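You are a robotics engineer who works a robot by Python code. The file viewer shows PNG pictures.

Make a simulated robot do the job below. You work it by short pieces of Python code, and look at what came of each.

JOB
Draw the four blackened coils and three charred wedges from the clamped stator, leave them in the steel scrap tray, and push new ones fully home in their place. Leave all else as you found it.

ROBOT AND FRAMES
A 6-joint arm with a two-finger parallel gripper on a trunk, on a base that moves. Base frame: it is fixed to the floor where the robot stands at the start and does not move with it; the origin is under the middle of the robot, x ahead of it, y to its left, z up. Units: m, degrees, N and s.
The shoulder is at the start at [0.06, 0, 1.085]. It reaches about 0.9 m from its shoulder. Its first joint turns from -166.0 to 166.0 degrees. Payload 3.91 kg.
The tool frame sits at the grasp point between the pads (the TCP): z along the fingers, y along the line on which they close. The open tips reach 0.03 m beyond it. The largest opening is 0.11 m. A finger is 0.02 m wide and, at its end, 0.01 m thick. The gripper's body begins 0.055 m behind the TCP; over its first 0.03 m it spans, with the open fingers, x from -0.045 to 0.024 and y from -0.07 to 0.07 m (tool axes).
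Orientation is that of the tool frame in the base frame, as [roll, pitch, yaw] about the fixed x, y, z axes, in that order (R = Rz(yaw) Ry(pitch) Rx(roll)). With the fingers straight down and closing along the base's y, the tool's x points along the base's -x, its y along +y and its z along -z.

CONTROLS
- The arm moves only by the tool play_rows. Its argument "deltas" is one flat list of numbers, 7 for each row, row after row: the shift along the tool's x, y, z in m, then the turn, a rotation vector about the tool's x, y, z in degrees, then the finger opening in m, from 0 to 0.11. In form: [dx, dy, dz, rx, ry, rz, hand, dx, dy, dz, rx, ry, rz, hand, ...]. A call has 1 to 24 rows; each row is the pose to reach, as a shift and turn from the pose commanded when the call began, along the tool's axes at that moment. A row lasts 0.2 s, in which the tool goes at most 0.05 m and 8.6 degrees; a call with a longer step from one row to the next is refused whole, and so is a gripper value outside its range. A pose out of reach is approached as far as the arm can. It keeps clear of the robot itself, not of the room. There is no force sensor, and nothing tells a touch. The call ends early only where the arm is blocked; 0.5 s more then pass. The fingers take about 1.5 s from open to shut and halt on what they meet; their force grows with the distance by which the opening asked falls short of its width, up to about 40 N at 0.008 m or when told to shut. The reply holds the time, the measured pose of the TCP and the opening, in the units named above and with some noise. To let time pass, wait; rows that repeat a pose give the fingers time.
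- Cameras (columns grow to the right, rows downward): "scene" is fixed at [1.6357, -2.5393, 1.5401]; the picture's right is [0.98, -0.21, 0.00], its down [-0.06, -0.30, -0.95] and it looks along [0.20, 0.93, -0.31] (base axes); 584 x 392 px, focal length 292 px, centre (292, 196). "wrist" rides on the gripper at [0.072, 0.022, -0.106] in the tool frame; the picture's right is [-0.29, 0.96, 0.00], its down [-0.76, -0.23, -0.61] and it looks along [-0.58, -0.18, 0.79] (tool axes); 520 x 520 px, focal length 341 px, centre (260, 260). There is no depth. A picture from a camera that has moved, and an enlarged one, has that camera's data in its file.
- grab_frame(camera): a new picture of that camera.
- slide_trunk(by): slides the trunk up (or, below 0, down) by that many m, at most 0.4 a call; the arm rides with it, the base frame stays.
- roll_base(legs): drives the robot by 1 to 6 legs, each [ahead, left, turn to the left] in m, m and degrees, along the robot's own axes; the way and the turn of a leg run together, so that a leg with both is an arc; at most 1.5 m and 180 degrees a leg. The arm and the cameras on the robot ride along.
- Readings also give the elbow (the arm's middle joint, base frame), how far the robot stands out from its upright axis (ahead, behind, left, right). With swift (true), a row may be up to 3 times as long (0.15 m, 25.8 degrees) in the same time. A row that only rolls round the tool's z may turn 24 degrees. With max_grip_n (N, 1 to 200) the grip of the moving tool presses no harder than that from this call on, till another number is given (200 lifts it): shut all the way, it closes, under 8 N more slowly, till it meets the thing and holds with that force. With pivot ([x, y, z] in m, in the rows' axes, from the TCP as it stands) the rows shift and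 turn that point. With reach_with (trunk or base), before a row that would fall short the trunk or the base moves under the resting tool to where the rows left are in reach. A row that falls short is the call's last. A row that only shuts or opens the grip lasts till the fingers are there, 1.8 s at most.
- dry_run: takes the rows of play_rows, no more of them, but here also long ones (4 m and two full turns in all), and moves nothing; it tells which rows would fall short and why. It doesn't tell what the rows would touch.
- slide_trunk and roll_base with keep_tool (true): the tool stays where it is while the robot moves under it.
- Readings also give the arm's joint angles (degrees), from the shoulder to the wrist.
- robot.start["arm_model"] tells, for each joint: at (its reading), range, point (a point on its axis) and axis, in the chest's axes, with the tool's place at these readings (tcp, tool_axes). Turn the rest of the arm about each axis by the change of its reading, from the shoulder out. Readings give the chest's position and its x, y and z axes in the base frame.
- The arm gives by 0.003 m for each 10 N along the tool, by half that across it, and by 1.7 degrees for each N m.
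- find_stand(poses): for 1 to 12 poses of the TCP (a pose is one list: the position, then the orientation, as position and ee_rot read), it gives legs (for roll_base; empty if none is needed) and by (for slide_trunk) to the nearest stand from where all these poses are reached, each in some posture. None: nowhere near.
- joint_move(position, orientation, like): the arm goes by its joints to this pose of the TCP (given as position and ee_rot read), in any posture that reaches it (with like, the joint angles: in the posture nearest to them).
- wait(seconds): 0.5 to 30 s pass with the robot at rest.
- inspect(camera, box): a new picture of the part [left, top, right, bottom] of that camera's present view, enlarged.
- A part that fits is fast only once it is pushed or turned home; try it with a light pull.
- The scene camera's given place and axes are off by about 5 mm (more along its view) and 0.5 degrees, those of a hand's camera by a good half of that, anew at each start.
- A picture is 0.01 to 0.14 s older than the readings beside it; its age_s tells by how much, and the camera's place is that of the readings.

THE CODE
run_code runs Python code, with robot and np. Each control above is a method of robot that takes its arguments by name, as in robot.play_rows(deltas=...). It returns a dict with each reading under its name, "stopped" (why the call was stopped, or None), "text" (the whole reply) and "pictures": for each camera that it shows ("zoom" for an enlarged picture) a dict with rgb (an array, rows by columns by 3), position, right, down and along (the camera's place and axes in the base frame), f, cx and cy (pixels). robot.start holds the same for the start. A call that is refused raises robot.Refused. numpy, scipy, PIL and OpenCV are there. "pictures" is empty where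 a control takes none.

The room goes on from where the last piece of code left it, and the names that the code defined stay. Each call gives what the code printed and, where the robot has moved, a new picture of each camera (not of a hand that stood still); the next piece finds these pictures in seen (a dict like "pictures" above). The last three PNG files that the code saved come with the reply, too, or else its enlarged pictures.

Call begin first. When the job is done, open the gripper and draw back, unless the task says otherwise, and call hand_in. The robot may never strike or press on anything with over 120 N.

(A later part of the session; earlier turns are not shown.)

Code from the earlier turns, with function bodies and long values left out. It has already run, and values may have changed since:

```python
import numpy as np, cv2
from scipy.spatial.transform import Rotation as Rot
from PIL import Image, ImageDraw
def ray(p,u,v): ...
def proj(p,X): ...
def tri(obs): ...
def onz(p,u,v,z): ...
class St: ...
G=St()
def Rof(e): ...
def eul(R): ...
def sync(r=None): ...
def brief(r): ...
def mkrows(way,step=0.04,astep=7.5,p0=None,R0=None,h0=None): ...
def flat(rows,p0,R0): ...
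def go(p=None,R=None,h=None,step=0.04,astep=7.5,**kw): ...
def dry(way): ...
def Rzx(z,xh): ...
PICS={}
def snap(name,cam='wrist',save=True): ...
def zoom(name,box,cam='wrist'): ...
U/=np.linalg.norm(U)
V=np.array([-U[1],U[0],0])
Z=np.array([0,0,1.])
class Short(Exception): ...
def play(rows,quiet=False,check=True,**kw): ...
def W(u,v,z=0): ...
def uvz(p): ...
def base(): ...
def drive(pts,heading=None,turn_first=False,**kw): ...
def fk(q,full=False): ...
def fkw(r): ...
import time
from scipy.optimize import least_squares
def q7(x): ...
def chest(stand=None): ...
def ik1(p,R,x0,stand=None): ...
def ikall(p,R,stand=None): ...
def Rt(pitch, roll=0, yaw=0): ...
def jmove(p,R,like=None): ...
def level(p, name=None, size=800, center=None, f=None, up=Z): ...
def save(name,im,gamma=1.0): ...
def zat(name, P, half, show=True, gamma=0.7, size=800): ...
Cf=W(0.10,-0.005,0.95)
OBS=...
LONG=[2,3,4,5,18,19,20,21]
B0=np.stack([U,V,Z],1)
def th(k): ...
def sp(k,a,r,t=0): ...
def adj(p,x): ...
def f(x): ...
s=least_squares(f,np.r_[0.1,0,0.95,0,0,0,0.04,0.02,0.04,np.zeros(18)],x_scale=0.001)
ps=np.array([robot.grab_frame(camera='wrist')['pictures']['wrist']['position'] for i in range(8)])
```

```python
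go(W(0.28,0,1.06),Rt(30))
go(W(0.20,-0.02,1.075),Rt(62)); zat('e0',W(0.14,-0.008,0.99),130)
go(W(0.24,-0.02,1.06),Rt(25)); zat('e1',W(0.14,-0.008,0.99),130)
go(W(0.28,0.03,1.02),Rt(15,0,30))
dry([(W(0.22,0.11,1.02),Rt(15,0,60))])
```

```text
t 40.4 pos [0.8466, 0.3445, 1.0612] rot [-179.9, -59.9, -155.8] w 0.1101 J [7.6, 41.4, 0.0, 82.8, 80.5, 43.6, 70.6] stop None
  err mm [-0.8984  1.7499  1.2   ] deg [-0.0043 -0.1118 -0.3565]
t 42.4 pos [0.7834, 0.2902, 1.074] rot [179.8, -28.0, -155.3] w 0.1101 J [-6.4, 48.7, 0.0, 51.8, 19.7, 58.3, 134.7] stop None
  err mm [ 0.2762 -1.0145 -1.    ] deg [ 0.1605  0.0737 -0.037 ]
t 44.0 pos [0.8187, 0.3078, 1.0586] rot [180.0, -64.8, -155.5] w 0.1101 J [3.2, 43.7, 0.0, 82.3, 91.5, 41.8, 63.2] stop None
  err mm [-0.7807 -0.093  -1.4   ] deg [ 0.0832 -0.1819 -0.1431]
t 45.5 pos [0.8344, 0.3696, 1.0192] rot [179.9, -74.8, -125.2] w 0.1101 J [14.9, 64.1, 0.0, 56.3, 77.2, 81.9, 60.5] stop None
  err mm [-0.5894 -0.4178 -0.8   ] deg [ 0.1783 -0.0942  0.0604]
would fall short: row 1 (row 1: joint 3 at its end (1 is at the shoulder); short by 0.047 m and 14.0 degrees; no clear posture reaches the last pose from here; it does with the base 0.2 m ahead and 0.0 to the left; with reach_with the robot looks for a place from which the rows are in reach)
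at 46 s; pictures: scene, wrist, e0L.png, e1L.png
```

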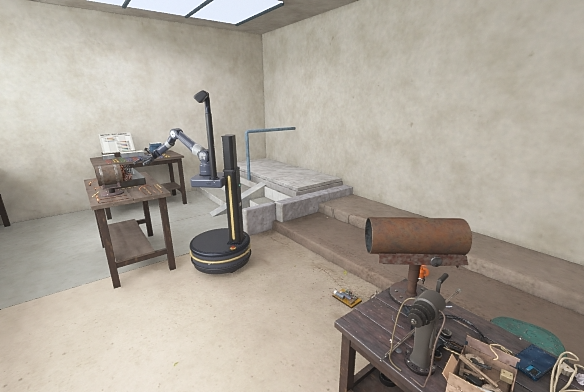

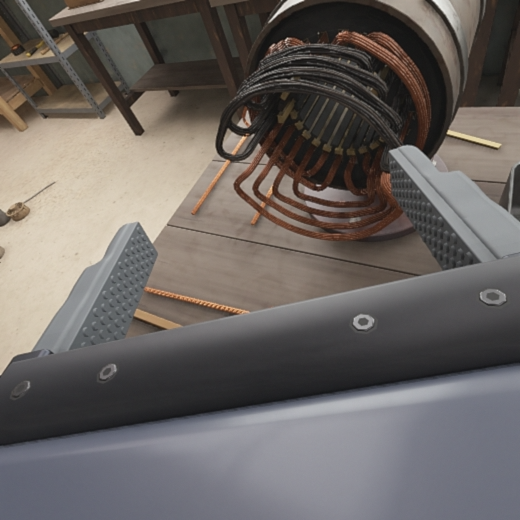

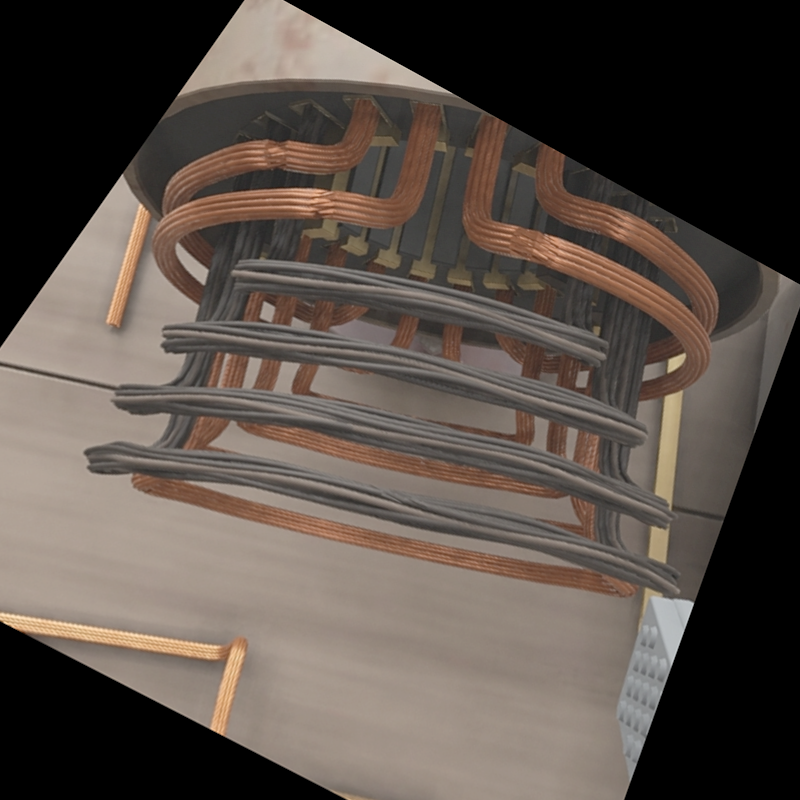

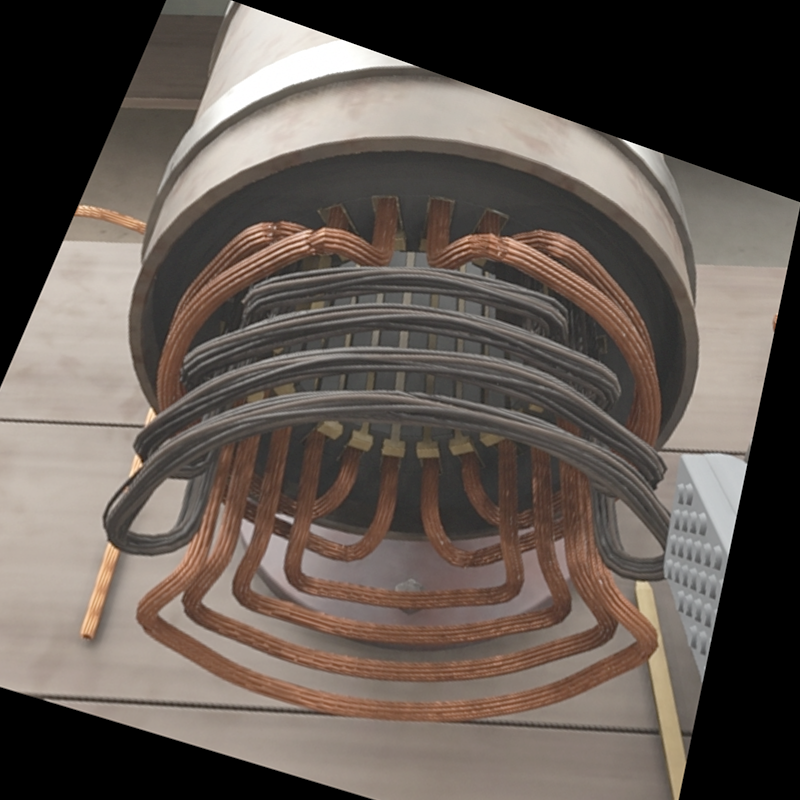

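```python
SC=W(0.0885,-0.0085,0.9521);SR=B0@Rot.from_euler('z',-0.6,degrees=True).as_matrix()
def SW(P): return SC+np.asarray(P)@SR.T
def WS(P): return (np.asarray(P)-SC)@SR
BOW={4:{'e1L':[(400,408),(250,432),(130,495),(550,440),(650,510)],'e0L':[(100,458),(250,475),(400,503),(550,543),(660,575)],'d1L':[(165,420),(220,320),(330,220),(480,170),(600,188),(700,260)],'d2L':[(100,215),(250,172),(400,210),(500,300),(560,420)]},
3:{'e1L':[(400,362),(250,385),(160,430),(550,392),(640,450)],'e0L':[(125,396),(250,403),(400,432),(550,475),(660,512)]},
2:{'e1L':[(400,320),(270,330),(200,360),(530,340),(600,378)],'e0L':[(175,338),(300,344),(400,364),(550,404),(635,432)]},
1:{'e1L':[(400,280),(300,283),(500,290)],'e0L':[(245,273),(400,295),(500,320),(595,350)]}}
def pdist(poly,pt):
    a=poly[:-1];d=poly[1:]-a;t=np.clip(((pt-a)*d).sum(1)/((d*d).sum(1)+1e-12),0,1);q=a+d*t[:,None];D=np.linalg.norm(q-pt,axis=1);i=D.argmin()
    return D[i]*np.sign(d[i,0]*(pt-q[i])[1]-d[i,1]*(pt-q[i])[0])
TT=np.radians(np.linspace(-88,88,60))
for i in BOW:
    def f(x):
        P=SW(np.stack([x[0]+0*TT,x[1]*np.sin(TT),x[1]*np.cos(TT)],1))
        return [pdist(proj(PICS[n],P),np.array(uv,float)) for n in BOW[i] for uv in BOW[i][n]]
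    s=least_squares(f,[0.03+0.016*i,0.07],x_scale=0.001);print(i,s.x,np.round(s.fun))
```

```text
4 [0.0794 0.0682] [  7.  17.  -0.   2.  -4.  -5.   1.  -3.  -2. -11. -10.   1.   8.   6.   1.  -7.   2.  11.  -2.  -8. -11.]
3 [0.066  0.0679] [ 7. 11.  0. -1. -9. -3. -0. -0.  2. -7.]
2 [0.053  0.0683] [ 7.  2. -1. -2. -4.  2.  0.  2.  0. -6.]
1 [0.0396 0.0679] [ 5. -2. -3. -2.  2.  2. -2.]
at 46 s; pictures: none, as the robot has not moved
```

```python
go(W(0.27,0.04,0.975),Rt(3,0,25),quiet=True)
go(W(0.24,0.035,0.94),Rt(0,0,25)); zat('f0',SW(sp(19.5,0.012,0.047)),45)
go(W(0.27,-0.02,0.95),Rt(0,0,0),quiet=True)
go(W(0.24,-0.085,0.94),Rt(0,0,-25)); zat('f1',SW(sp(3.5,0.012,0.047)),45)
```

```text
t 47.3 pos [0.7958, 0.3567, 0.9401] rot [28.9, -89.8, 20.6] w 0.1101 J [12.3, 80.4, 0.0, 48.5, 95.4, 83.7, 50.6] stop None
  err mm [-0.7477 -1.1838  0.1   ] deg [-0.0706  0.1871 -0.1431]
Traceback (most recent call last):
  File "code16", line 5, in <module>
    go(W(0.24,-0.085,0.94),Rt(0,0,-25)); zat('f1',SW(sp(3.5,0.012,0.047)),45)
    ~~^^^^^^^^^^^^^^^^^^^^^^^^^^^^^^^^^
  File "code5", line 44, in go
    return play(mkrows([(p,R,h)],step,astep),**kw)
  File "code7", line 11, in play
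    if not t.startswith('every row is in reach'): raise Short(t)
                                                  ^^^^^^^^^^^^^^
Short: would fall short: row 4 (row 4: joint 4 at its end (1 is at the shoulder); short by 0.013 m and 4.0 degrees; the last pose is in reach with the trunk moved by -0.2 m; with reach_with the robot looks for a place from which the rows are in reach)
at 49 s; pictures: scene, wrist, f0L.png
```

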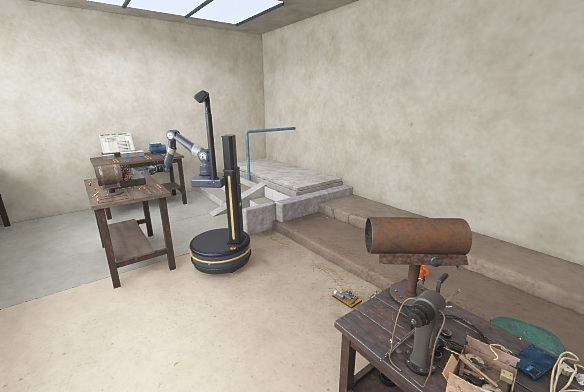

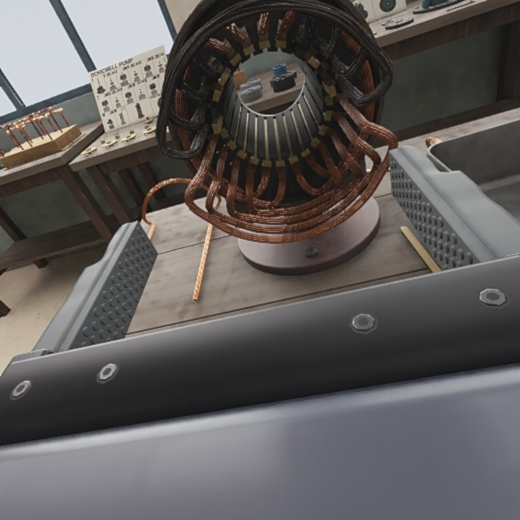

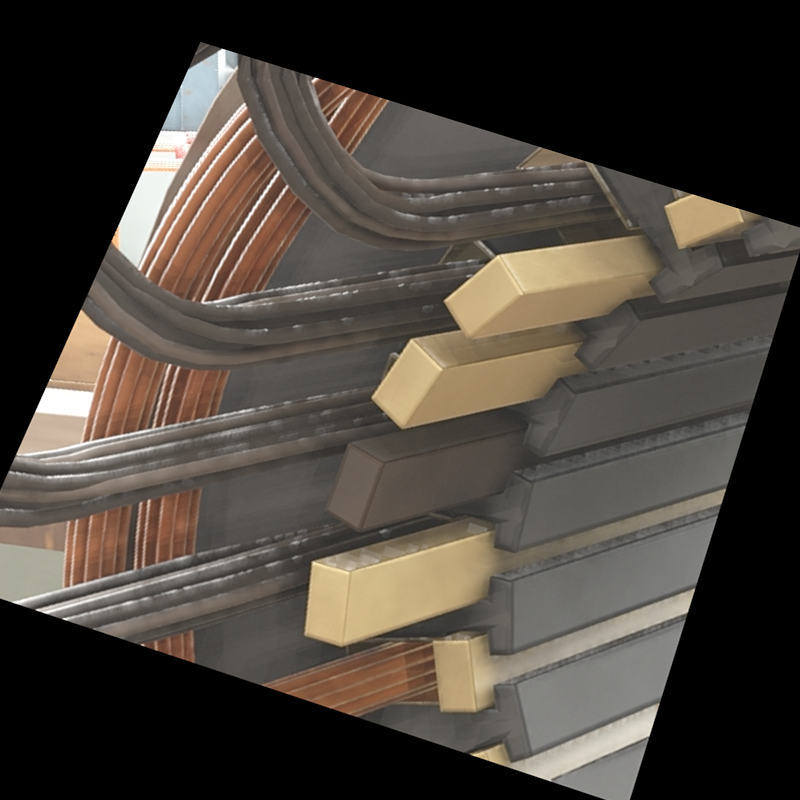

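```python
go(W(0.245,-0.085,0.945),Rt(2,0,-17)); zat('f1',SW(sp(3.5,0.012,0.047)),45)
zat('f1w',SW([0,0,0]),85)
go(W(0.245,-0.028,0.915),Rt(-4,0,0)); zat('f2',SW([0.01,0,0]),85)
```

```text
t 49.7 pos [0.8506, 0.2522, 0.9436] rot [179.8, -88.1, -172.1] w 0.1101 J [-7.5, 62.4, 0.0, 98.8, 158.9, 70.3, 6.7] stop None
  err mm [-0.5281  1.3021 -1.4   ] deg [-0.0068  0.1     0.057 ]
t 50.7 pos [0.8271, 0.3038, 0.915] rot [-2.5, -85.9, 27.2] w 0.1101 J [4.8, 73.8, 0.0, 80.0, 129.1, 77.2, 20.2] stop None
  err mm [-0.2611  1.0935  0.    ] deg [-0.2025  0.0127  0.0631]
at 51 s; pictures: scene, wrist, f1L.png, f1wL.png, f2L.png
```

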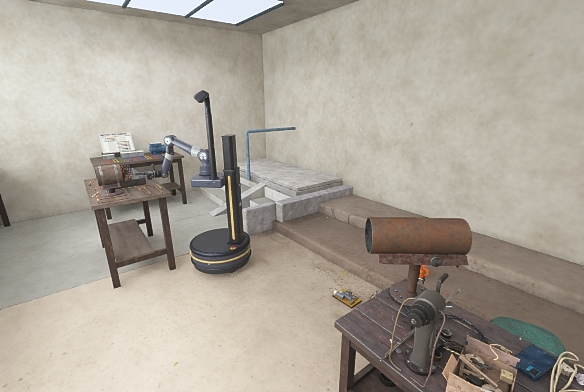

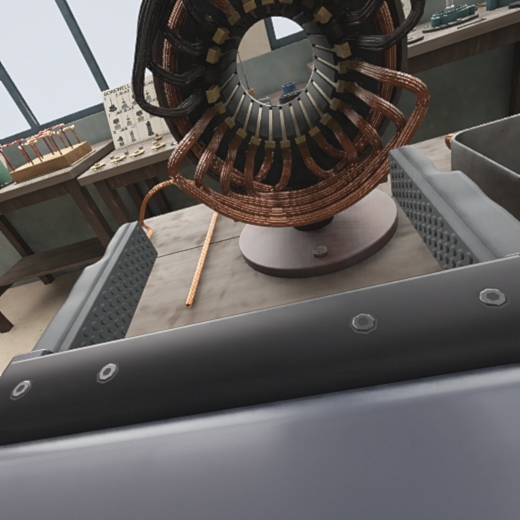

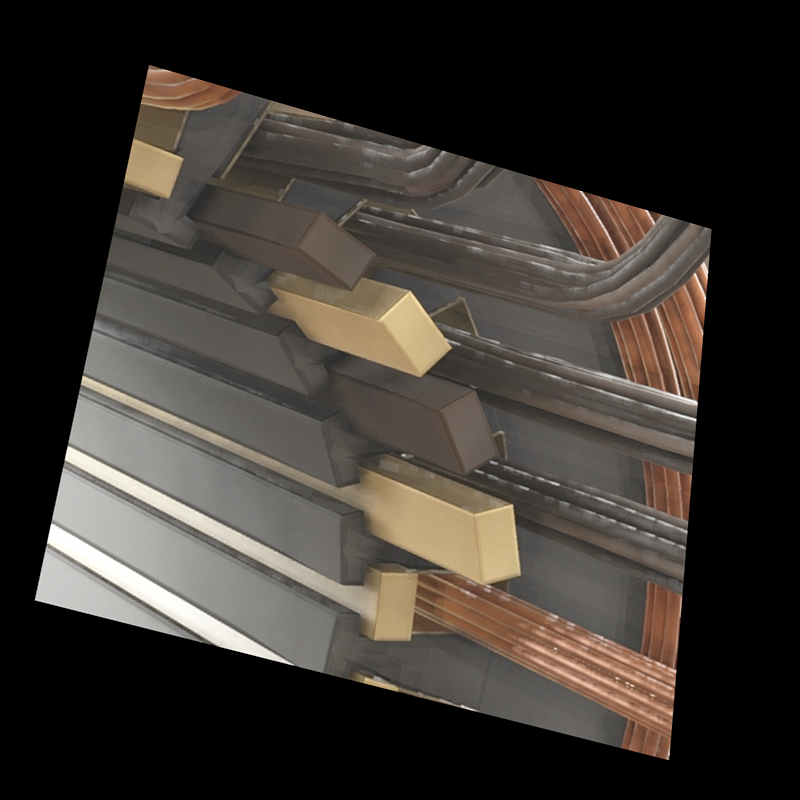

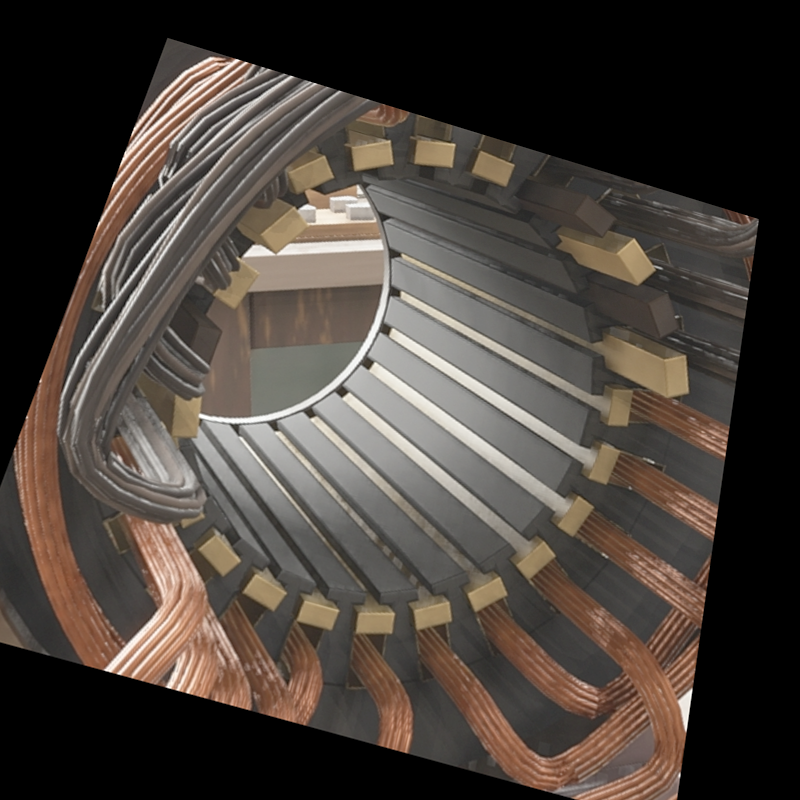

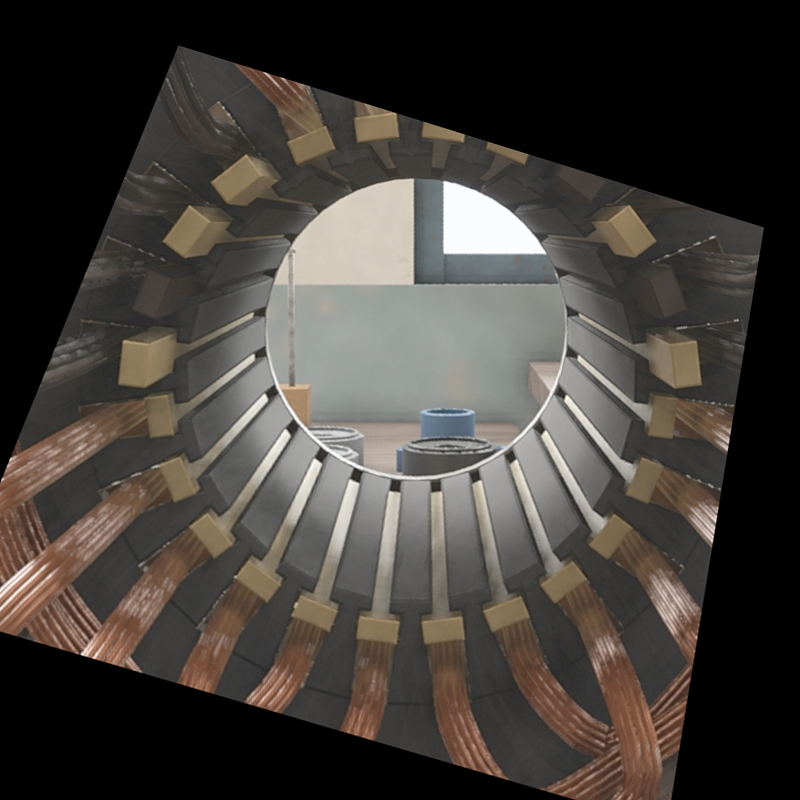

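```python
from scipy.ndimage import map_coordinates, gaussian_filter
# corners: (k, r sign, t sign)
COR={'f0L':{(18,-1,1):(352,571),(18,-1,-1):(346,646),(18,1,1):(311,560),(18,1,-1):(305,636),(19,-1,1):(383,462),(19,-1,-1):(360,531),(19,1,1):(347,441),(19,1,-1):(327,511),(20,-1,1):(443,366),(20,-1,-1):(402,429),(20,1,1):(412,338),(20,1,-1):(372,398),(21,-1,1):(523,292),(21,-1,-1):(469,339),(21,1,1):(498,256),(21,1,-1):(445,301),(17,-1,1):(471,641),(17,-1,-1):(478,712),(17,1,1):(434,641),(17,1,-1):(440,711)},
'f1L':{(5,-1,-1):(474,514),(5,-1,1):(481,585),(5,1,-1):(513,504),(5,1,1):(520,575),(4,-1,-1):(442,408),(4,-1,1):(465,476),(4,1,-1):(475,389),(4,1,1):(498,455),(3,-1,-1):(380,319),(3,-1,1):(420,376),(3,1,-1):(412,291),(3,1,1):(451,347),(2,-1,-1):(297,247),(2,-1,1):(351,290),(2,1,-1):(320,212),(2,1,1):(376,257),(6,-1,-1):(380,571),(6,-1,1):(375,640),(6,1,-1):(417,573),(6,1,1):(411,641)}}
OBS['f2L']={23:(378,128),22:(312,148),21:(237,183),20:(187,233),19:(151,294),18:(135,364),17:(158,416),16:(176,482),15:(209,538),14:(257,583),13:(315,613),12:(378,629),11:(444,629),10:(507,614),9:(566,583),8:(614,538),7:(646,482),6:(665,416),5:(685,364),4:(668,294),3:(632,233)}
OBS['f1wL']={22:(313,174),23:(373,156),0:(435,154),1:(494,169),2:(597,214),3:(637,262),4:(664,315),5:(677,377),6:(619,407),7:(603,465),8:(575,517),9:(536,560),10:(488,593),11:(433,613),12:(375,620),13:(318,614),14:(263,593),15:(217,555),21:(287,229)}
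RIM={'f2L':[(266,320),(416,178),(567,322),(416,476),(310,222),(523,222),(310,433),(524,433)],'f1wL':[(386,270),(370,340),(300,404),(230,418)],'d0L':[(298,320),(517,322),(408,426),(330,397),(485,397)],'d1L':[(372,300),(350,355),(280,392)],'d2L':[(449,300),(470,355),(510,388)]}
names=['d0L','d1L','d2L','f0L','f1L','f1wL','f2L'];grp=[0,1,2,3,4,4,5]
def he(p,tR,x):
    # hand-eye correction x (tool axes): shift, rotvec
    return adj(p,np.r_[tR@x[:3],tR@x[3:6]])
TA=np.linspace(0,2*np.pi,181)
def f(x,show=False):
    c=W(*x[:3]);R=B0@Rot.from_rotvec(x[3:6]).as_matrix();res=[]
    rs,al,rl,ww,wt,rb,ar=x[6:13]
    for n,g in zip(names,grp):
        d=x[19+6*g:25+6*g];p=adj(he(PICS[n],PICS[n[:-1]]['tcp'][1],x[13:19]),d);n0=len(res)
        for k,uv in OBS.get(n,{}).items():
            P=sp(k,al,rl) if k in LONG else sp(k,0,rs)
            res+=list((proj(p,c+R@P)-uv)/1.5)
        for (k,a,b),uv in COR.get(n,{}).items():
            P=sp(k,al,rl+a*wt/2,b*ww/2) if k in LONG else sp(k,0,rs+a*wt/2,b*ww/2)
            res+=list((proj(p,c+R@P)-uv)/1.5)
        poly=proj(p,c+np.stack([ar+0*TA,rb*np.sin(TA),rb*np.cos(TA)],1)@R.T)
        for uv in RIM.get(n,[]): res.append(pdist(poly,np.array(uv,float))/1.5)
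        if show: print(n,np.sqrt(np.mean(np.square(res[n0:]))))
    for g in range(6):
        d=x[19+6*g:25+6*g];res+=list(d[:3]/0.0007)+list(d[3:]/0.002)
    res+=list(x[13:16]/0.003)+list(x[16:19]/0.005)
    return np.array(res)
s=least_squares(f,np.r_[0.0885,-0.0085,0.952,0,0,0,0.045,0.022,0.045,0.008,0.0045,0.04,-0.13,np.zeros(42)],x_scale=0.001)
f(s.x,True)
sd=np.sqrt(np.diag(np.linalg.inv(s.jac.T@s.jac)))
print(s.x[:3],np.degrees(s.x[3:6]),s.x[6:13]*1000,'\nhe',s.x[13:16]*1000,np.degrees(s.x[16:19]));print(sd[:19]*1000);print(s.x[19:].reshape(-1,6)*1000)
```

```text
d0L 0.7558780234559629
d1L 0.824427352528386
d2L 0.7587353625468404
f0L 0.8620847991084041
f1L 0.7780277291107466
f1wL 0.7479159972285946
f2L 0.8748467555156908
[ 0.0868 -0.0115  0.9522] [ 0.245   0.3631 -0.1605] [  44.8453   22.7088   44.4111    7.2014    4.1605   39.6311 -135.1682] 
he [-0.2801 -3.5259  2.2522] [ 0.0477 -0.0161 -0.1725]
[1.2466 1.2975 2.9492 3.6234 3.4483 4.5835 0.4318 0.286  0.4306 0.0849 0.0633 0.4405 1.8177 2.795  1.6296 2.5393 4.4139 3.2262 3.409 ]
[[-0.4681  0.0427 -0.5911 -0.7673 -0.5052  1.3016]
 [ 0.2212  0.4394  0.1947  0.6744  0.0575 -0.1843]
 [ 0.2895  0.4505  0.5389 -0.8511  2.6696 -0.2057]
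 [ 0.2342 -0.4281  0.3089 -0.4461  0.0499 -0.1067]
 [-0.4038 -0.5418 -0.709   0.7925 -1.6079 -0.5352]
 [ 0.127   0.0373  0.2577 -0.2252 -1.2835  0.0427]]
at 51 s; pictures: none, as the robot has not moved
```

```python
M=dict(rs=0.04485,al=0.0227,rl=0.0444,ww=0.0072,wt=0.00416,rb=0.0396,ar=-0.1352)
SC=W(*s.x[:3]);SR=B0@Rot.from_rotvec(s.x[3:6]).as_matrix();HE=s.x[13:19].copy()
YEL=[k for k in range(24) if k not in (2,4,19)]
def edges(cam,M,ks=None,rim=True):
    # silhouette sample points in stator frame: list of (param tuple); cam in stator frame
    out=[]
    for k in (ks if ks is not None else YEL):
        lg=k in LONG;a=M['al'] if lg else 0;r=M['rl'] if lg else M['rs']
        er=sp(k,0,1);et=sp(k,0,0,1);c=sp(k,a,r);vis={}
        for nm,n,hw in (('r',er,M['wt']/2),('t',et,M['ww']/2)):
            for sg in (-1,1): vis[nm,sg]=(cam-(c+sg*hw*n))@(sg*n)>0
        for sg in (-1,1):
            if not vis['r',sg]:
                for q in (-.6,-.2,.2,.6): out.append((k,0,sg,q,et,sg*er))
            if not vis['t',sg]:
                for q in (-.45,.45): out.append((k,0,q,sg,er,sg*et))
        if lg:
            for s1 in (-1,1):
                for s2 in (-1,1):
                    if vis['r',s1]!=vis['t',s2]:
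                        for da in (0.003,0.008,0.013): out.append((k,da,s1,s2,np.array([1.,0,0]),(s2*et if vis['r',s1] else s1*er)))
    if rim:
        for T in np.radians(np.arange(0,360,10)): out.append((-1,T,0,0,np.array([0,np.cos(T),-np.sin(T)]),np.array([0,np.sin(T),np.cos(T)])))
    return out
def epts(E,M):
    k=np.array([e[0] for e in E]);da=np.array([e[1] for e in E]);sr=np.array([e[2] for e in E]);st=np.array([e[3] for e in E])
    lg=np.isin(k,LONG);T=th(k);a=np.where(lg,M['al'],0)-da;r=np.where(lg,M['rl'],M['rs'])+sr*M['wt']/2;t=st*M['ww']/2
    rim=k<0;T=np.where(rim,da,T);a=np.where(rim,M['ar'],a);r=np.where(rim,M['rb'],r)
    return np.stack([a,r*np.sin(T)+t*np.cos(T),r*np.cos(T)-t*np.sin(T)],1)
def feat(p):
    if 'F' not in p:
        im=np.asarray(p['rgb'],float);p['F']=gaussian_filter(im,(0.7,0.7,0))
    return p['F']
def match(p,pc,c,R,M,rng,ks=None,rim=True):
    E=edges((np.array(pc['position'])-c)@R,M,ks,rim);P=epts(E,M);F=feat(p);h,w=F.shape[:2]
    uv=proj(pc,c+P@R.T);tg=proj(pc,c+(P+1e-4*np.array([e[4] for e in E]))@R.T)-uv;o=proj(pc,c+(P+1e-4*np.array([e[5] for e in E]))@R.T)-uv
    n=np.stack([tg[:,1],-tg[:,0]],1);n/=np.linalg.norm(n,axis=1)[:,None]+1e-12;n*=np.sign((n*o).sum(1)+1e-12)[:,None]
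    ss=np.arange(-rng-1.5,rng+1.51,0.25);keep=[];q=[]
    for i,e in enumerate(E):
        pts=uv[i]+ss[:,None]*n[i]
        if pts.min()<2 or pts[:,0].max()>w-2 or pts[:,1].max()>h-2: continue
        col=np.stack([map_coordinates(F[...,ch],[pts[:,1]-.5,pts[:,0]-.5],order=1) for ch in range(3)],1)
        if e[0]>=0:
            sig=col[:,1]+0.5*(col[:,1]-col[:,2]);g=sig[:-6]-sig[6:]
        else: g=np.abs(col[:-6]-col[6:]).mean(1)
        g=g[3:-3];j=g.argmax()
        if g[j]<10 or j==0 or j==len(g)-1: continue
        if e[0]>=0:
            ci=col[max(j-1,0)]
            if not (ci[1]>1.18*ci[2] and ci[1]>0.76*ci[0]): continue
        dj=0.5*(g[j-1]-g[j+1])/(g[j-1]-2*g[j]+g[j+1]-1e-9)
        keep.append(i);q.append(uv[i]+(ss[j+6]+0.25*dj)*n[i])
    return [E[i] for i in keep],np.array(q),n[keep]
def yellow(p):
    F=feat(p);return ((F[...,1]>1.2*F[...,2])&(F[...,1]>0.78*F[...,0])&(F[...,1]<0.97*F[...,0])&(F[...,1]>45)).astype(float)
def coarse(p,pc,c,R,M,rng):
    Y=gaussian_filter(yellow(p),1.5);P=[];wt=[]
    for k in YEL:
        a,r=(M['al'],M['rl']) if k in LONG else (0,M['rs'])
        for dr,dt in [(0,0),(0,.002),(0,-.002),(.001,.001),(-.001,-.001)]: P.append(sp(k,a,r+dr,dt));wt.append(1)
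        for dr,dt in [(0,.0058),(0,-.0058),(.0045,0)]: P.append(sp(k,a,r+dr,dt));wt.append(-.7)
    uv=proj(pc,c+np.array(P)@R.T);wt=np.array(wt);best=(-1e9,)
    for dx in np.arange(-rng,rng+.1,1.5):
        for dy in np.arange(-rng,rng+.1,1.5):
            sc=(wt*map_coordinates(Y,[uv[:,1]+dy-.5,uv[:,0]+dx-.5],order=1)).sum()
            if sc>best[0]: best=(sc,dx,dy)
    D=(c-pc['position'])@pc['along']
    return (best[1]*np.array(pc['right'])+best[2]*np.array(pc['down']))*D/pc['f']
def cam(p):
    tR=p['tcp'][1] if 'tcp' in p else p['tR'];return he(p,tR,HE)
def overlay(p,pc,c,R,name,extra=None,m=None,scale=1.6,gamma=0.7):
    im=cv2.resize(np.uint8(255*(np.asarray(p['rgb'])/255.)**gamma),None,fx=scale,fy=scale,interpolation=cv2.INTER_CUBIC)
    def line(P,col):
        uv=proj(pc,P)*scale-.5;cv2.polylines(im,[np.int32(uv*16)],False,col,1,cv2.LINE_AA,4)
    if c is not None:
      for k in range(24):
        a,r=(M['al'],M['rl']) if k in LONG else (0,M['rs'])
        line(c+np.array([sp(k,a,r+i*M['wt']/2,j*M['ww']/2) for i,j in [(1,1),(1,-1),(-1,-1),(-1,1),(1,1)]])@R.T,(0,255,255))
    for P,col in (extra or []): line(P,col)
    if m is not None:
        for q in m: cv2.circle(im,tuple(np.int32((q*scale-.5)*16)),16,(255,0,0),-1,cv2.LINE_AA,4)
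    save(name,im)
def locate(p,c0=None,R0=None,crng=0.004,sp_=0.004,sr_=0.005,name=None,ks=None,rim=True):
    # stator pose as seen in this picture (camera taken as true)
    c=SC.copy() if c0 is None else c0.copy();R=SR.copy() if R0 is None else R0.copy();c00,R00=c.copy(),R.copy();pc=cam(p)
    pxm=pc['f']/((c-pc['position'])@pc['along'])
    if crng: c=c+coarse(p,pc,c,R,M,crng*pxm)
    for rng in (0.0012,0.0007,0.0005):
        E,q,n=match(p,pc,c,R,M,max(1.5,rng*pxm),ks,rim);P=epts(E,M)
        def f(x):
            Rn=Rot.from_rotvec(x[3:]).as_matrix()@R00
            return np.r_[((proj(pc,c00+x[:3]+P@Rn.T)-q)*n).sum(1)/0.6,x[:3]/sp_,x[3:]/sr_]
        s=least_squares(f,np.r_[c-c00,Rot.from_matrix(R@R00.T).as_rotvec()],x_scale=0.001,loss='cauchy')
        c=c00+s.x[:3];R=Rot.from_rotvec(s.x[3:]).as_matrix()@R00
    if name: overlay(p,pc,c,R,name,m=q)
    print(' loc n',len(E),'med px %.2f'%(np.median(np.abs(s.fun[:-6]))*0.6),'d mm',(c-SC)@SR*1000,'deg',np.degrees(Rot.from_matrix(SR.T@R).as_rotvec()))
    return c,R,(E,q,n)
for n in ['d0','d1','d2','f0','f1','f1w','f2']: locate(PICS[n],name='ov_'+n if n in('d1','f1w','f2') else None)
```

```text
loc n 161 med px 0.18 d mm [-0.2551  0.1678  0.5825] deg [ 0.0003  0.1966 -0.0332]
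 loc n 150 med px 0.23 d mm [-0.3044 -0.2956 -0.2359] deg [ 0.1248  0.1873 -0.0512]
 loc n 111 med px 0.14 d mm [ 1.6382  0.4598 -0.7118] deg [-0.263   0.2127  0.3179]
 loc n 44 med px 0.29 d mm [ 0.8357  0.8693 -0.4381] deg [-0.0742 -0.1096  0.0814]
 loc n 8 med px 0.06 d mm [-3.4938  2.2714  1.9964] deg [ 0.0667 -0.0655 -0.5167]
 loc n 148 med px 0.22 d mm [0.697  0.1412 1.0888] deg [ 0.1706  0.0781 -0.1872]
 loc n 159 med px 0.40 d mm [-1.3613 -0.0427  0.0258] deg [ 0.0413 -0.049  -0.029 ]
at 51 s; pictures: ov_d1.png, ov_f1w.png, ov_f2.png
```

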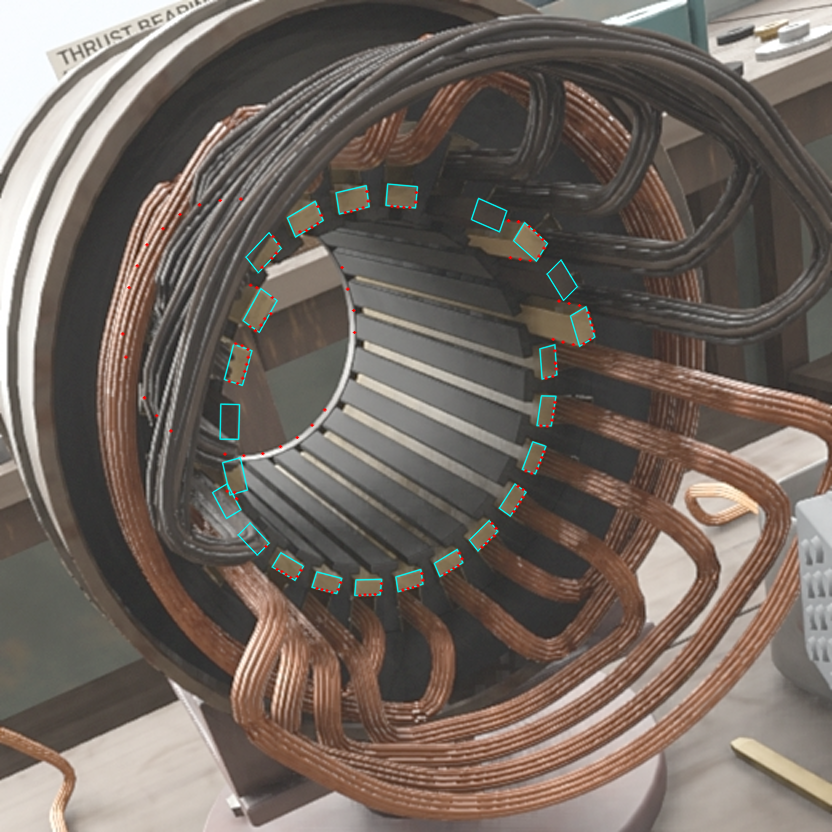

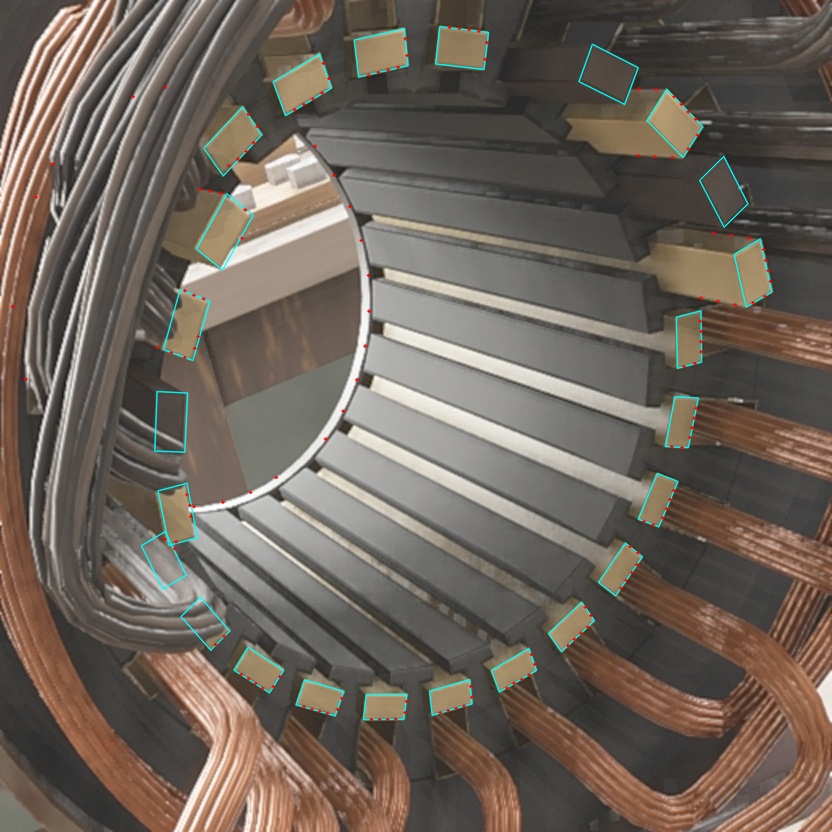

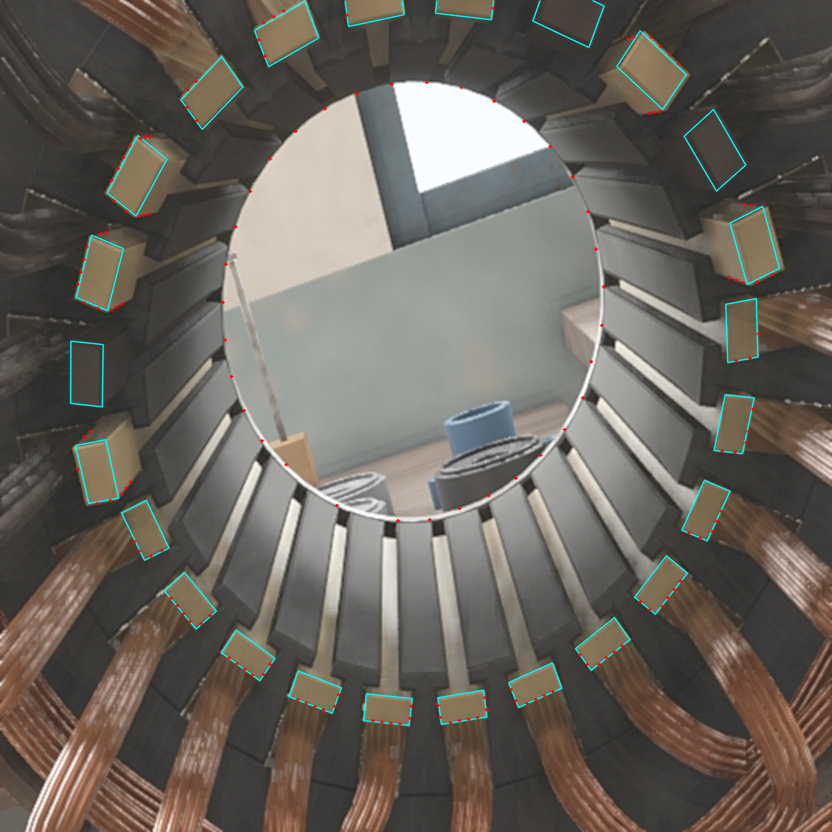

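```python
CT=np.array([0.072,0.022,-0.106])
W0R=Rof(robot.start['ee_rot'])
p_=PICS['f2'];tp,tR=p_['tcp']
CT=tR.T@(p_['position']-tp);CR=tR.T@np.stack([p_['right'],p_['down'],p_['along']],1);print(CT,CR)
def lookpose(P,R,D,px=(270,140)):
    d=CR@np.array([(px[0]-260)/340.9,(px[1]-260)/340.9,1]);d/=np.linalg.norm(d)
    return np.array(P)-R@(CT+d*D)
CAL=['d0','d1','d2','f1w','f2']
go(W(0.28,-0.01,0.96),Rt(0),quiet=True)
for i,(pi,ro,ya) in enumerate([(5,45,0),(8,90,0),(15,90,-10),(15,135,5),(10,90,12),(5,0,0),(8,-45,0),(12,-90,0),(15,-90,15),(20,-135,5)]):
    R=Rt(pi,ro,ya);p=lookpose(SC,R,0.29)
    try:
        assert uvz(p)[0]>0.24 and p[2]>0.93,uvz(p)
        go(p,R,quiet=True);robot.wait(seconds=0.5);G.last=robot.wait(seconds=0.5)
        zat('g%d'%i,SC,70,show=False);CAL.append('g%d'%i);print(i,uvz(p),G.last['joint angles']);locate(PICS['g%d'%i],crng=0.007)
    except (Short,AssertionError) as e: print(i,e)
```

```text
[ 0.0723  0.0208 -0.105 ] [[-0.2902 -0.7601 -0.5814]
 [ 0.9569 -0.2296 -0.1775]
 [ 0.0013 -0.6079  0.7941]]
0 [ 0.2556 -0.0017  0.9797] [7.8, 60.8, 0.0, 83.3, 119.6, 64.4, 75.7]
 loc n 149 med px 0.21 d mm [0.5273 1.8249 0.9307] deg [-0.083   0.055   0.2187]
1 [0.2554 0.0044 0.9779] [7.9, 60.1, 0.0, 82.4, 116.8, 61.2, 123.1]
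 loc n 145 med px 0.24 d mm [ 0.4223  3.1763 -0.2592] deg [-0.062   0.0964  0.0022]
2 [ 0.2513 -0.0244  0.9983] [1.8, 50.8, 0.0, 92.1, 129.1, 47.4, 119.1]
 loc n 153 med px 0.29 d mm [ 0.0965  4.6964 -0.7039] deg [-0.003  -0.5338  0.2112]
3 would fall short: row 6 (row 6: joint 6 at its end (1 is at the shoulder); short by 0.006 m and 6.0 degrees; another posture of the arm reaches the last pose; with reach_with the robot looks for a place from which the rows are in reach)
4 [0.2475 0.0389 0.9838] [11.7, 65.4, 0.0, 65.8, 96.9, 67.0, 139.5]
 loc n 115 med px 0.23 d mm [-1.475   3.1623  0.3037] deg [-0.0847 -0.1448  0.2378]
5 [ 0.2554 -0.0135  0.9829] [6.8, 59.6, 0.0, 85.3, 120.6, 64.5, 29.7]
 loc n 157 med px 0.28 d mm [ 0.2945 -0.6959 -0.0782] deg [-0.0401 -0.296   0.1892]
6 [ 0.2544 -0.0241  0.9856] [5.8, 57.5, 0.0, 87.1, 119.8, 61.5, -14.4]
 loc n 138 med px 0.22 d mm [ 0.8846 -0.5019 -1.6874] deg [-0.0415 -0.3033  0.0931]
7 [ 0.2541 -0.0273  0.9857] [5.3, 55.5, 0.0, 87.8, 117.0, 56.9, -56.8]
 loc n 141 med px 0.28 d mm [ 1.5511 -0.2101 -3.9251] deg [0.0844 0.125  0.0524]
8 [0.2506 0.016  0.9944] [10.7, 61.2, 0.0, 68.7, 90.7, 65.3, -37.5]
 loc n 164 med px 0.35 d mm [ 1.7184  0.2382 -4.3025] deg [-0.0291  0.2178  0.2676]
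9 [ 0.2517 -0.0069  0.9986] [7.0, 53.5, 0.0, 80.5, 98.1, 52.1, -85.5]
 loc n 157 med px 0.29 d mm [ 1.0093  1.1159 -4.1133] deg [-0.0008  0.1297  0.1397]
at 75 s; pictures: scene, wrist, 134_zoom.png, 140_zoom.png, 146_zoom.png
```

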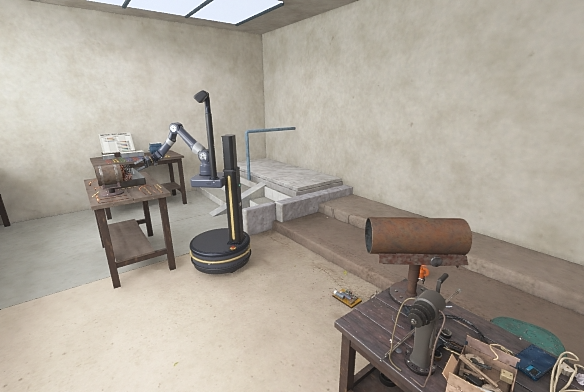

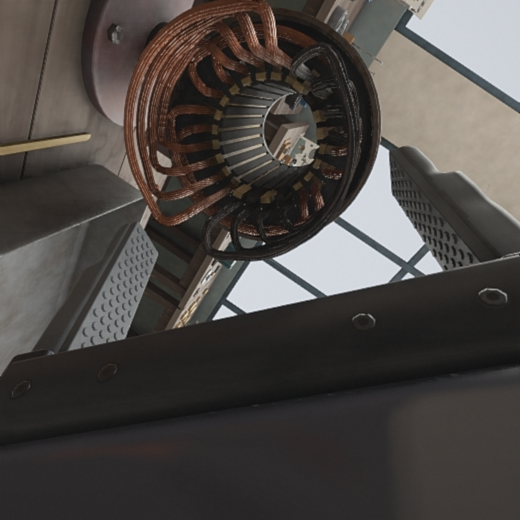

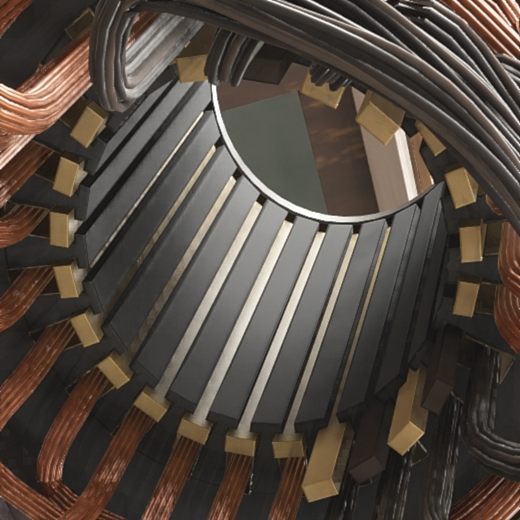

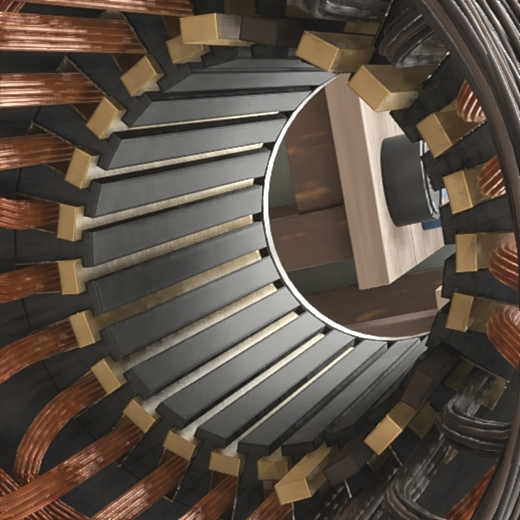

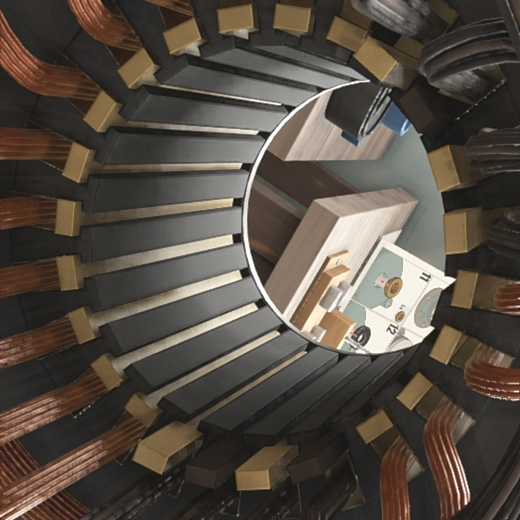

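```python
cts=np.array([PICS[n]['tcp'][1].T@(PICS[n]['position']-PICS[n]['tcp'][0]) for n in CAL]);print(cts.mean(0),cts.std(0))
cts2=np.array([PICS[n]['cmd'][1].T@(PICS[n]['position']-PICS[n]['cmd'][0]) for n in CAL]);print(cts2.mean(0),cts2.std(0))
crs=Rot.from_matrix([PICS[n]['tcp'][1].T@np.stack([PICS[n][k] for k in('right','down','along')],1) for n in CAL]);CR=crs.mean().as_matrix();print(CR,np.degrees((crs*crs.mean().inv()).as_rotvec()).std(0))
CT=cts.mean(0)
M.update(wwl=0.0074,wtl=0.0045)
def epts(E,M):
    k=np.array([e[0] for e in E]);da=np.array([e[1] for e in E]);sr=np.array([e[2] for e in E]);st=np.array([e[3] for e in E])
    lg=np.isin(k,LONG);T=th(k);a=np.where(lg,M['al'],0)-da;r=np.where(lg,M['rl'],M['rs'])+sr*np.where(lg,M['wtl'],M['wt'])/2;t=st*np.where(lg,M['wwl'],M['ww'])/2
    rim=k<0;T=np.where(rim,da,T);a=np.where(rim,M['ar'],a);r=np.where(rim,M['rb'],r)
    return np.stack([a,r*np.sin(T)+t*np.cos(T),r*np.cos(T)-t*np.sin(T)],1)
def bundle(CAL,sp_=0.0005,sr_=0.001):
    MM={n:locate(PICS[n],crng=0.007)[2] for n in CAL};keys=list(M)
    nk=len(keys)
    def f(x):
        c=SC+x[:3];R=Rot.from_rotvec(x[3:6]).as_matrix()@SR;m=dict(zip(keys,x[12:12+nk]));res=[];pr=[]
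        for i,n in enumerate(CAL):
            d=x[12+nk+6*i:18+nk+6*i];p=adj(he(PICS[n],PICS[n]['tcp'][1],x[6:12]),d);E,q,nn=MM[n]
            r=((proj(p,c+epts(E,m)@R.T)-q)*nn).sum(1)/0.5
            res.append(np.sign(r)*np.sqrt(np.log1p(r*r)));pr+=list(d[:3]/sp_)+list(d[3:]/sr_)
        return np.r_[np.concatenate(res),pr,x[6:9]/0.003,x[9:12]/0.005]
    s=least_squares(f,np.r_[np.zeros(6),HE,[M[k] for k in keys],np.zeros(6*len(CAL))],x_scale=0.001,max_nfev=25)
    sd=np.sqrt(np.diag(np.linalg.inv(s.jac.T@s.jac)))
    print('c',uvz(SC+s.x[:3]),np.degrees(Rot.from_matrix(B0.T@Rot.from_rotvec(s.x[3:6]).as_matrix()@SR).as_rotvec()));print('he',s.x[6:9]*1000,np.degrees(s.x[9:12]));print(dict(zip(keys,np.round(s.x[12:12+nk]*1000,2))));print('sd',sd[:12+nk]*1000)
    print(np.round(s.x[12+nk:].reshape(-1,6)*1000,2))
    return SC+s.x[:3],Rot.from_rotvec(s.x[3:6]).as_matrix()@SR,s.x[6:12],dict(zip(keys,s.x[12:12+nk]))
t0=time.time();SC,SR,HE,M=bundle(CAL);print(time.time()-t0)
```

```text
[ 0.0721  0.0215 -0.1058] [0.0012 0.0007 0.0007]
[ 0.0721  0.0219 -0.106 ] [0.0008 0.0007 0.0007]
[[-0.2903 -0.7596 -0.5819]
 [ 0.9569 -0.2302 -0.1769]
 [ 0.0004 -0.6082  0.7938]] [0.1019 0.071  0.0538]
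 loc n 165 med px 0.16 d mm [-0.2827  0.1879  0.5864] deg [-0.018   0.1885  0.0259]
 loc n 144 med px 0.21 d mm [-0.5211 -0.2178 -0.2992] deg [ 0.133   0.1687 -0.0052]
 loc n 110 med px 0.15 d mm [ 1.4509  0.4107 -0.78  ] deg [-0.3249  0.2132  0.3351]
 loc n 146 med px 0.21 d mm [0.5698 0.1881 1.08  ] deg [ 0.173   0.0079 -0.155 ]
 loc n 163 med px 0.30 d mm [-1.0925  0.0026  0.107 ] deg [-0.0042 -0.09    0.0068]
 loc n 152 med px 0.22 d mm [0.3202 1.7938 0.8787] deg [-0.093  -0.0557  0.2137]
 loc n 146 med px 0.27 d mm [ 0.1621  3.1308 -0.3031] deg [-0.1125  0.0468  0.1291]
 loc n 149 med px 0.28 d mm [ 0.0186  4.6876 -0.7159] deg [-0.0134 -0.554   0.2009]
 loc n 113 med px 0.26 d mm [-1.5695  3.1321  0.3049] deg [-0.0812 -0.2274  0.2167]
 loc n 152 med px 0.26 d mm [ 0.2305 -0.7398 -0.1073] deg [ 0.0012 -0.3051  0.1462]
 loc n 131 med px 0.21 d mm [ 0.7111 -0.4546 -1.7737] deg [-0.0658 -0.3185  0.1154]
 loc n 134 med px 0.18 d mm [ 1.0816 -0.0257 -4.0323] deg [-0.0601 -0.3546  0.285 ]
 loc n 165 med px 0.29 d mm [ 1.5067  0.278  -4.3865] deg [-0.0532  0.2092  0.2951]
 loc n 155 med px 0.21 d mm [ 0.9587  1.1388 -4.1034] deg [-0.0192  0.048   0.2372]
c [ 0.0871 -0.0097  0.9502] [ 0.0472  0.2711 -0.0391]
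he [-1.6506 -0.9733  1.0176] [ 0.1212 -0.0723  0.0121]
{'rs': np.float64(45.05), 'al': np.float64(22.89), 'rl': np.float64(44.6), 'ww': np.float64(7.3), 'wt': np.float64(4.22), 'rb': np.float64(39.44), 'ar': np.float64(-134.12), 'wwl': np.float64(7.36), 'wtl': np.float64(4.35)}
sd [0.6512 0.3504 0.2125 1.4621 0.7753 0.4407 0.5892 0.2134 2.0506 0.4196 0.4023 1.5938 0.3018 0.1664 0.299  0.0529 0.0341 0.2678 0.9425 0.0596 0.0358]
[[ 0.62  0.12  0.17  0.93 -2.54  0.45]
 [ 0.08  0.31  0.67 -0.18 -1.2  -0.23]
 [-0.09 -0.25  0.79  0.48  0.99  0.15]
 [-0.88 -0.23 -0.6  -1.35 -1.99  1.33]
 [ 1.11  0.35 -0.12  0.27 -0.66  0.48]
 [-0.18 -0.35 -0.02  0.83 -0.06 -1.08]
 [-0.3   0.35  0.41  0.68 -0.67 -0.67]
 [ 0.24 -0.78 -0.1  -0.77  1.82  0.36]
 [ 0.52  0.6  -0.49  0.96  0.94  0.17]
 [-0.28  0.43 -0.56 -0.93  2.12 -0.59]
 [-0.24 -0.5  -0.71 -0.63  2.06  0.4 ]
 [-0.35 -0.43 -0.24 -1.06  1.59 -0.56]
 [-0.23 -0.2   0.86 -0.08 -0.92  0.64]
 [-0.04  0.6  -0.09  0.22 -1.08 -0.17]]
26.81348943710327
at 75 s; pictures: none, as the robot has not moved
```

```python
def camfrom(p,tp,tR):
    q=dict(p);q['position']=tp+tR@CT;A=tR@CR;q['right'],q['down'],q['along']=A.T;q['tcp']=(tp,tR);return q
for n in CAL:
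    print(n);locate(PICS[n],crng=0.003);locate(camfrom(PICS[n],*PICS[n]['cmd']),crng=0.004)
```

```text
d0
 loc n 165 med px 0.16 d mm [-0.748   0.2888  0.6076] deg [ 0.0116  0.2199 -0.0359]
 loc n 165 med px 0.16 d mm [ 0.7535 -0.8727  0.193 ] deg [-0.1186  0.1544 -0.0587]
d1
 loc n 152 med px 0.18 d mm [-0.5612 -0.2098 -0.3887] deg [ 0.0461 -0.1508 -0.0612]
 loc n 151 med px 0.17 d mm [-1.1866 -0.029   1.6963] deg [ 0.0753 -0.001   0.0123]
d2
 loc n 112 med px 0.14 d mm [ 0.2552  0.1796 -0.9047] deg [-0.1184 -0.0616 -0.0325]
 loc n 112 med px 0.14 d mm [-0.4983 -0.0895 -1.0587] deg [-0.1456  0.0599 -0.1329]
f1w
 loc n 145 med px 0.25 d mm [1.0064 0.2518 1.1326] deg [ 0.2072  0.193  -0.3975]
 loc n 146 med px 0.24 d mm [-0.6512 -0.6461 -0.1538] deg [ 0.129   0.1545 -0.1666]
f2
 loc n 159 med px 0.22 d mm [-1.2174  0.2686  0.2894] deg [ 0.017   0.0567 -0.035 ]
 loc n 159 med px 0.23 d mm [-0.7103  0.1095 -0.2725] deg [ 0.1823 -0.0783 -0.1365]
g0
 loc n 154 med px 0.20 d mm [ 0.4936 -0.0564  0.2167] deg [-0.0939  0.1632  0.1488]
 loc n 150 med px 0.18 d mm [-0.9633 -1.1199  0.7367] deg [-0.0365  0.0019  0.2155]
g1
 loc n 146 med px 0.37 d mm [ 0.053  -0.6626 -0.1306] deg [ 0.0734 -0.2823 -0.0182]
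 loc n 147 med px 0.34 d mm [-0.5476  0.4455  0.7169] deg [-0.0625 -0.0813  0.1078]
g2
 loc n 153 med px 0.22 d mm [ 0.0788  0.909  -0.4565] deg [ 0.0025 -0.3281  0.0681]
 loc n 152 med px 0.22 d mm [-0.3928  1.0845  0.9782] deg [ 0.1043 -0.1953 -0.0174]
g4
 loc n 119 med px 0.29 d mm [-1.0854 -0.5066  0.4704] deg [-0.0451 -0.1505  0.0546]
 loc n 119 med px 0.31 d mm [-0.7872  0.2666  1.1819] deg [ 0.242  -0.054   0.0494]
g5
 loc n 154 med px 0.25 d mm [ 0.4177 -0.6503 -0.0013] deg [-0.0092 -0.1711  0.0887]
 loc n 154 med px 0.25 d mm [ 0.1268  0.5958 -0.19  ] deg [-0.0709 -0.0362 -0.0295]
g6
 loc n 136 med px 0.20 d mm [0.8187 0.3822 0.2363] deg [-0.0121 -0.1733 -0.0712]
 loc n 136 med px 0.20 d mm [ 0.7888  0.7102 -0.8454] deg [ 0.1652 -0.3088 -0.163 ]
g7
 loc n 141 med px 0.20 d mm [ 0.6714  0.0839 -0.2137] deg [ 0.0434 -0.0736 -0.0146]
 loc n 141 med px 0.20 d mm [-0.0048  1.0925  0.1836] deg [ 0.1777  0.0881 -0.1068]
g8
 loc n 168 med px 0.34 d mm [ 0.4848  0.2741 -0.5487] deg [0.0217 0.2212 0.0352]
 loc n 163 med px 0.31 d mm [0.6524 0.4839 0.1352] deg [-0.0511  0.2926  0.0026]
g9
 loc n 164 med px 0.21 d mm [-0.2242 -0.6198  0.4113] deg [ 0.0458  0.1177 -0.0187]
 loc n 164 med px 0.21 d mm [-0.6376  0.9859  0.2967] deg [0.0748 0.2761 0.0017]
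at 75 s; pictures: none, as the robot has not moved
```

```python
def RS(pitch,roll=0,yaw=0): return SR@B0.T@Rt(pitch,roll,yaw)
def hand(h,n=1,**kw): return play([(G.p,G.R,h)]*n,**kw)
def toolcam(p):
    q=dict(p);q['position']=CT+HE[:3];A=Rot.from_rotvec(HE[3:]).as_matrix()@CR;q['right'],q['down'],q['along']=A.T;return q
def fingers(w):
    out=[]
    for sg in(-1,1):
        out.append((np.array([[-.01,sg*w/2,-.02],[-.01,sg*w/2,.03],[.01,sg*w/2,.03],[.01,sg*w/2,-.02]]),(0,255,0)))
        out.append((np.array([[.01,sg*w/2,.03],[.01,sg*(w/2+.01),.03],[.01,sg*(w/2+.01),.01]]),(0,255,0)))
    return out
go(SW([0.16,0,0.068]),RS(0,-90))
p=zoom('h0',[0,100,520,420]);overlay(p,toolcam(p),None,None,'h0o',fingers(G.last['width']))
hand(0.03)
p=zoom('h1',[170,130,390,350]);overlay(p,toolcam(p),None,None,'h1o',fingers(G.last['width']))
```

```text
t 76.5 pos [0.823, 0.3201, 1.0171] rot [89.6, -0.1, -65.6] w 0.1101 J [6.4, 58.3, 0.0, 84.5, 123.4, 67.8, -59.6] stop None
  err mm [ 1.0471 -0.097  -0.363 ] deg [-0.1873  0.0563 -0.2039]
t 77.9 pos [0.8228, 0.3208, 1.0162] rot [89.8, -0.2, -65.6] w 0.0303 J [6.4, 58.1, 0.0, 84.7, 123.3, 67.6, -59.5] stop None
  err mm [ 0.8471  0.603  -1.263 ] deg [-0.1954 -0.1672 -0.2037]
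at 78 s; pictures: scene, wrist, h0o.png, h1o.png
```

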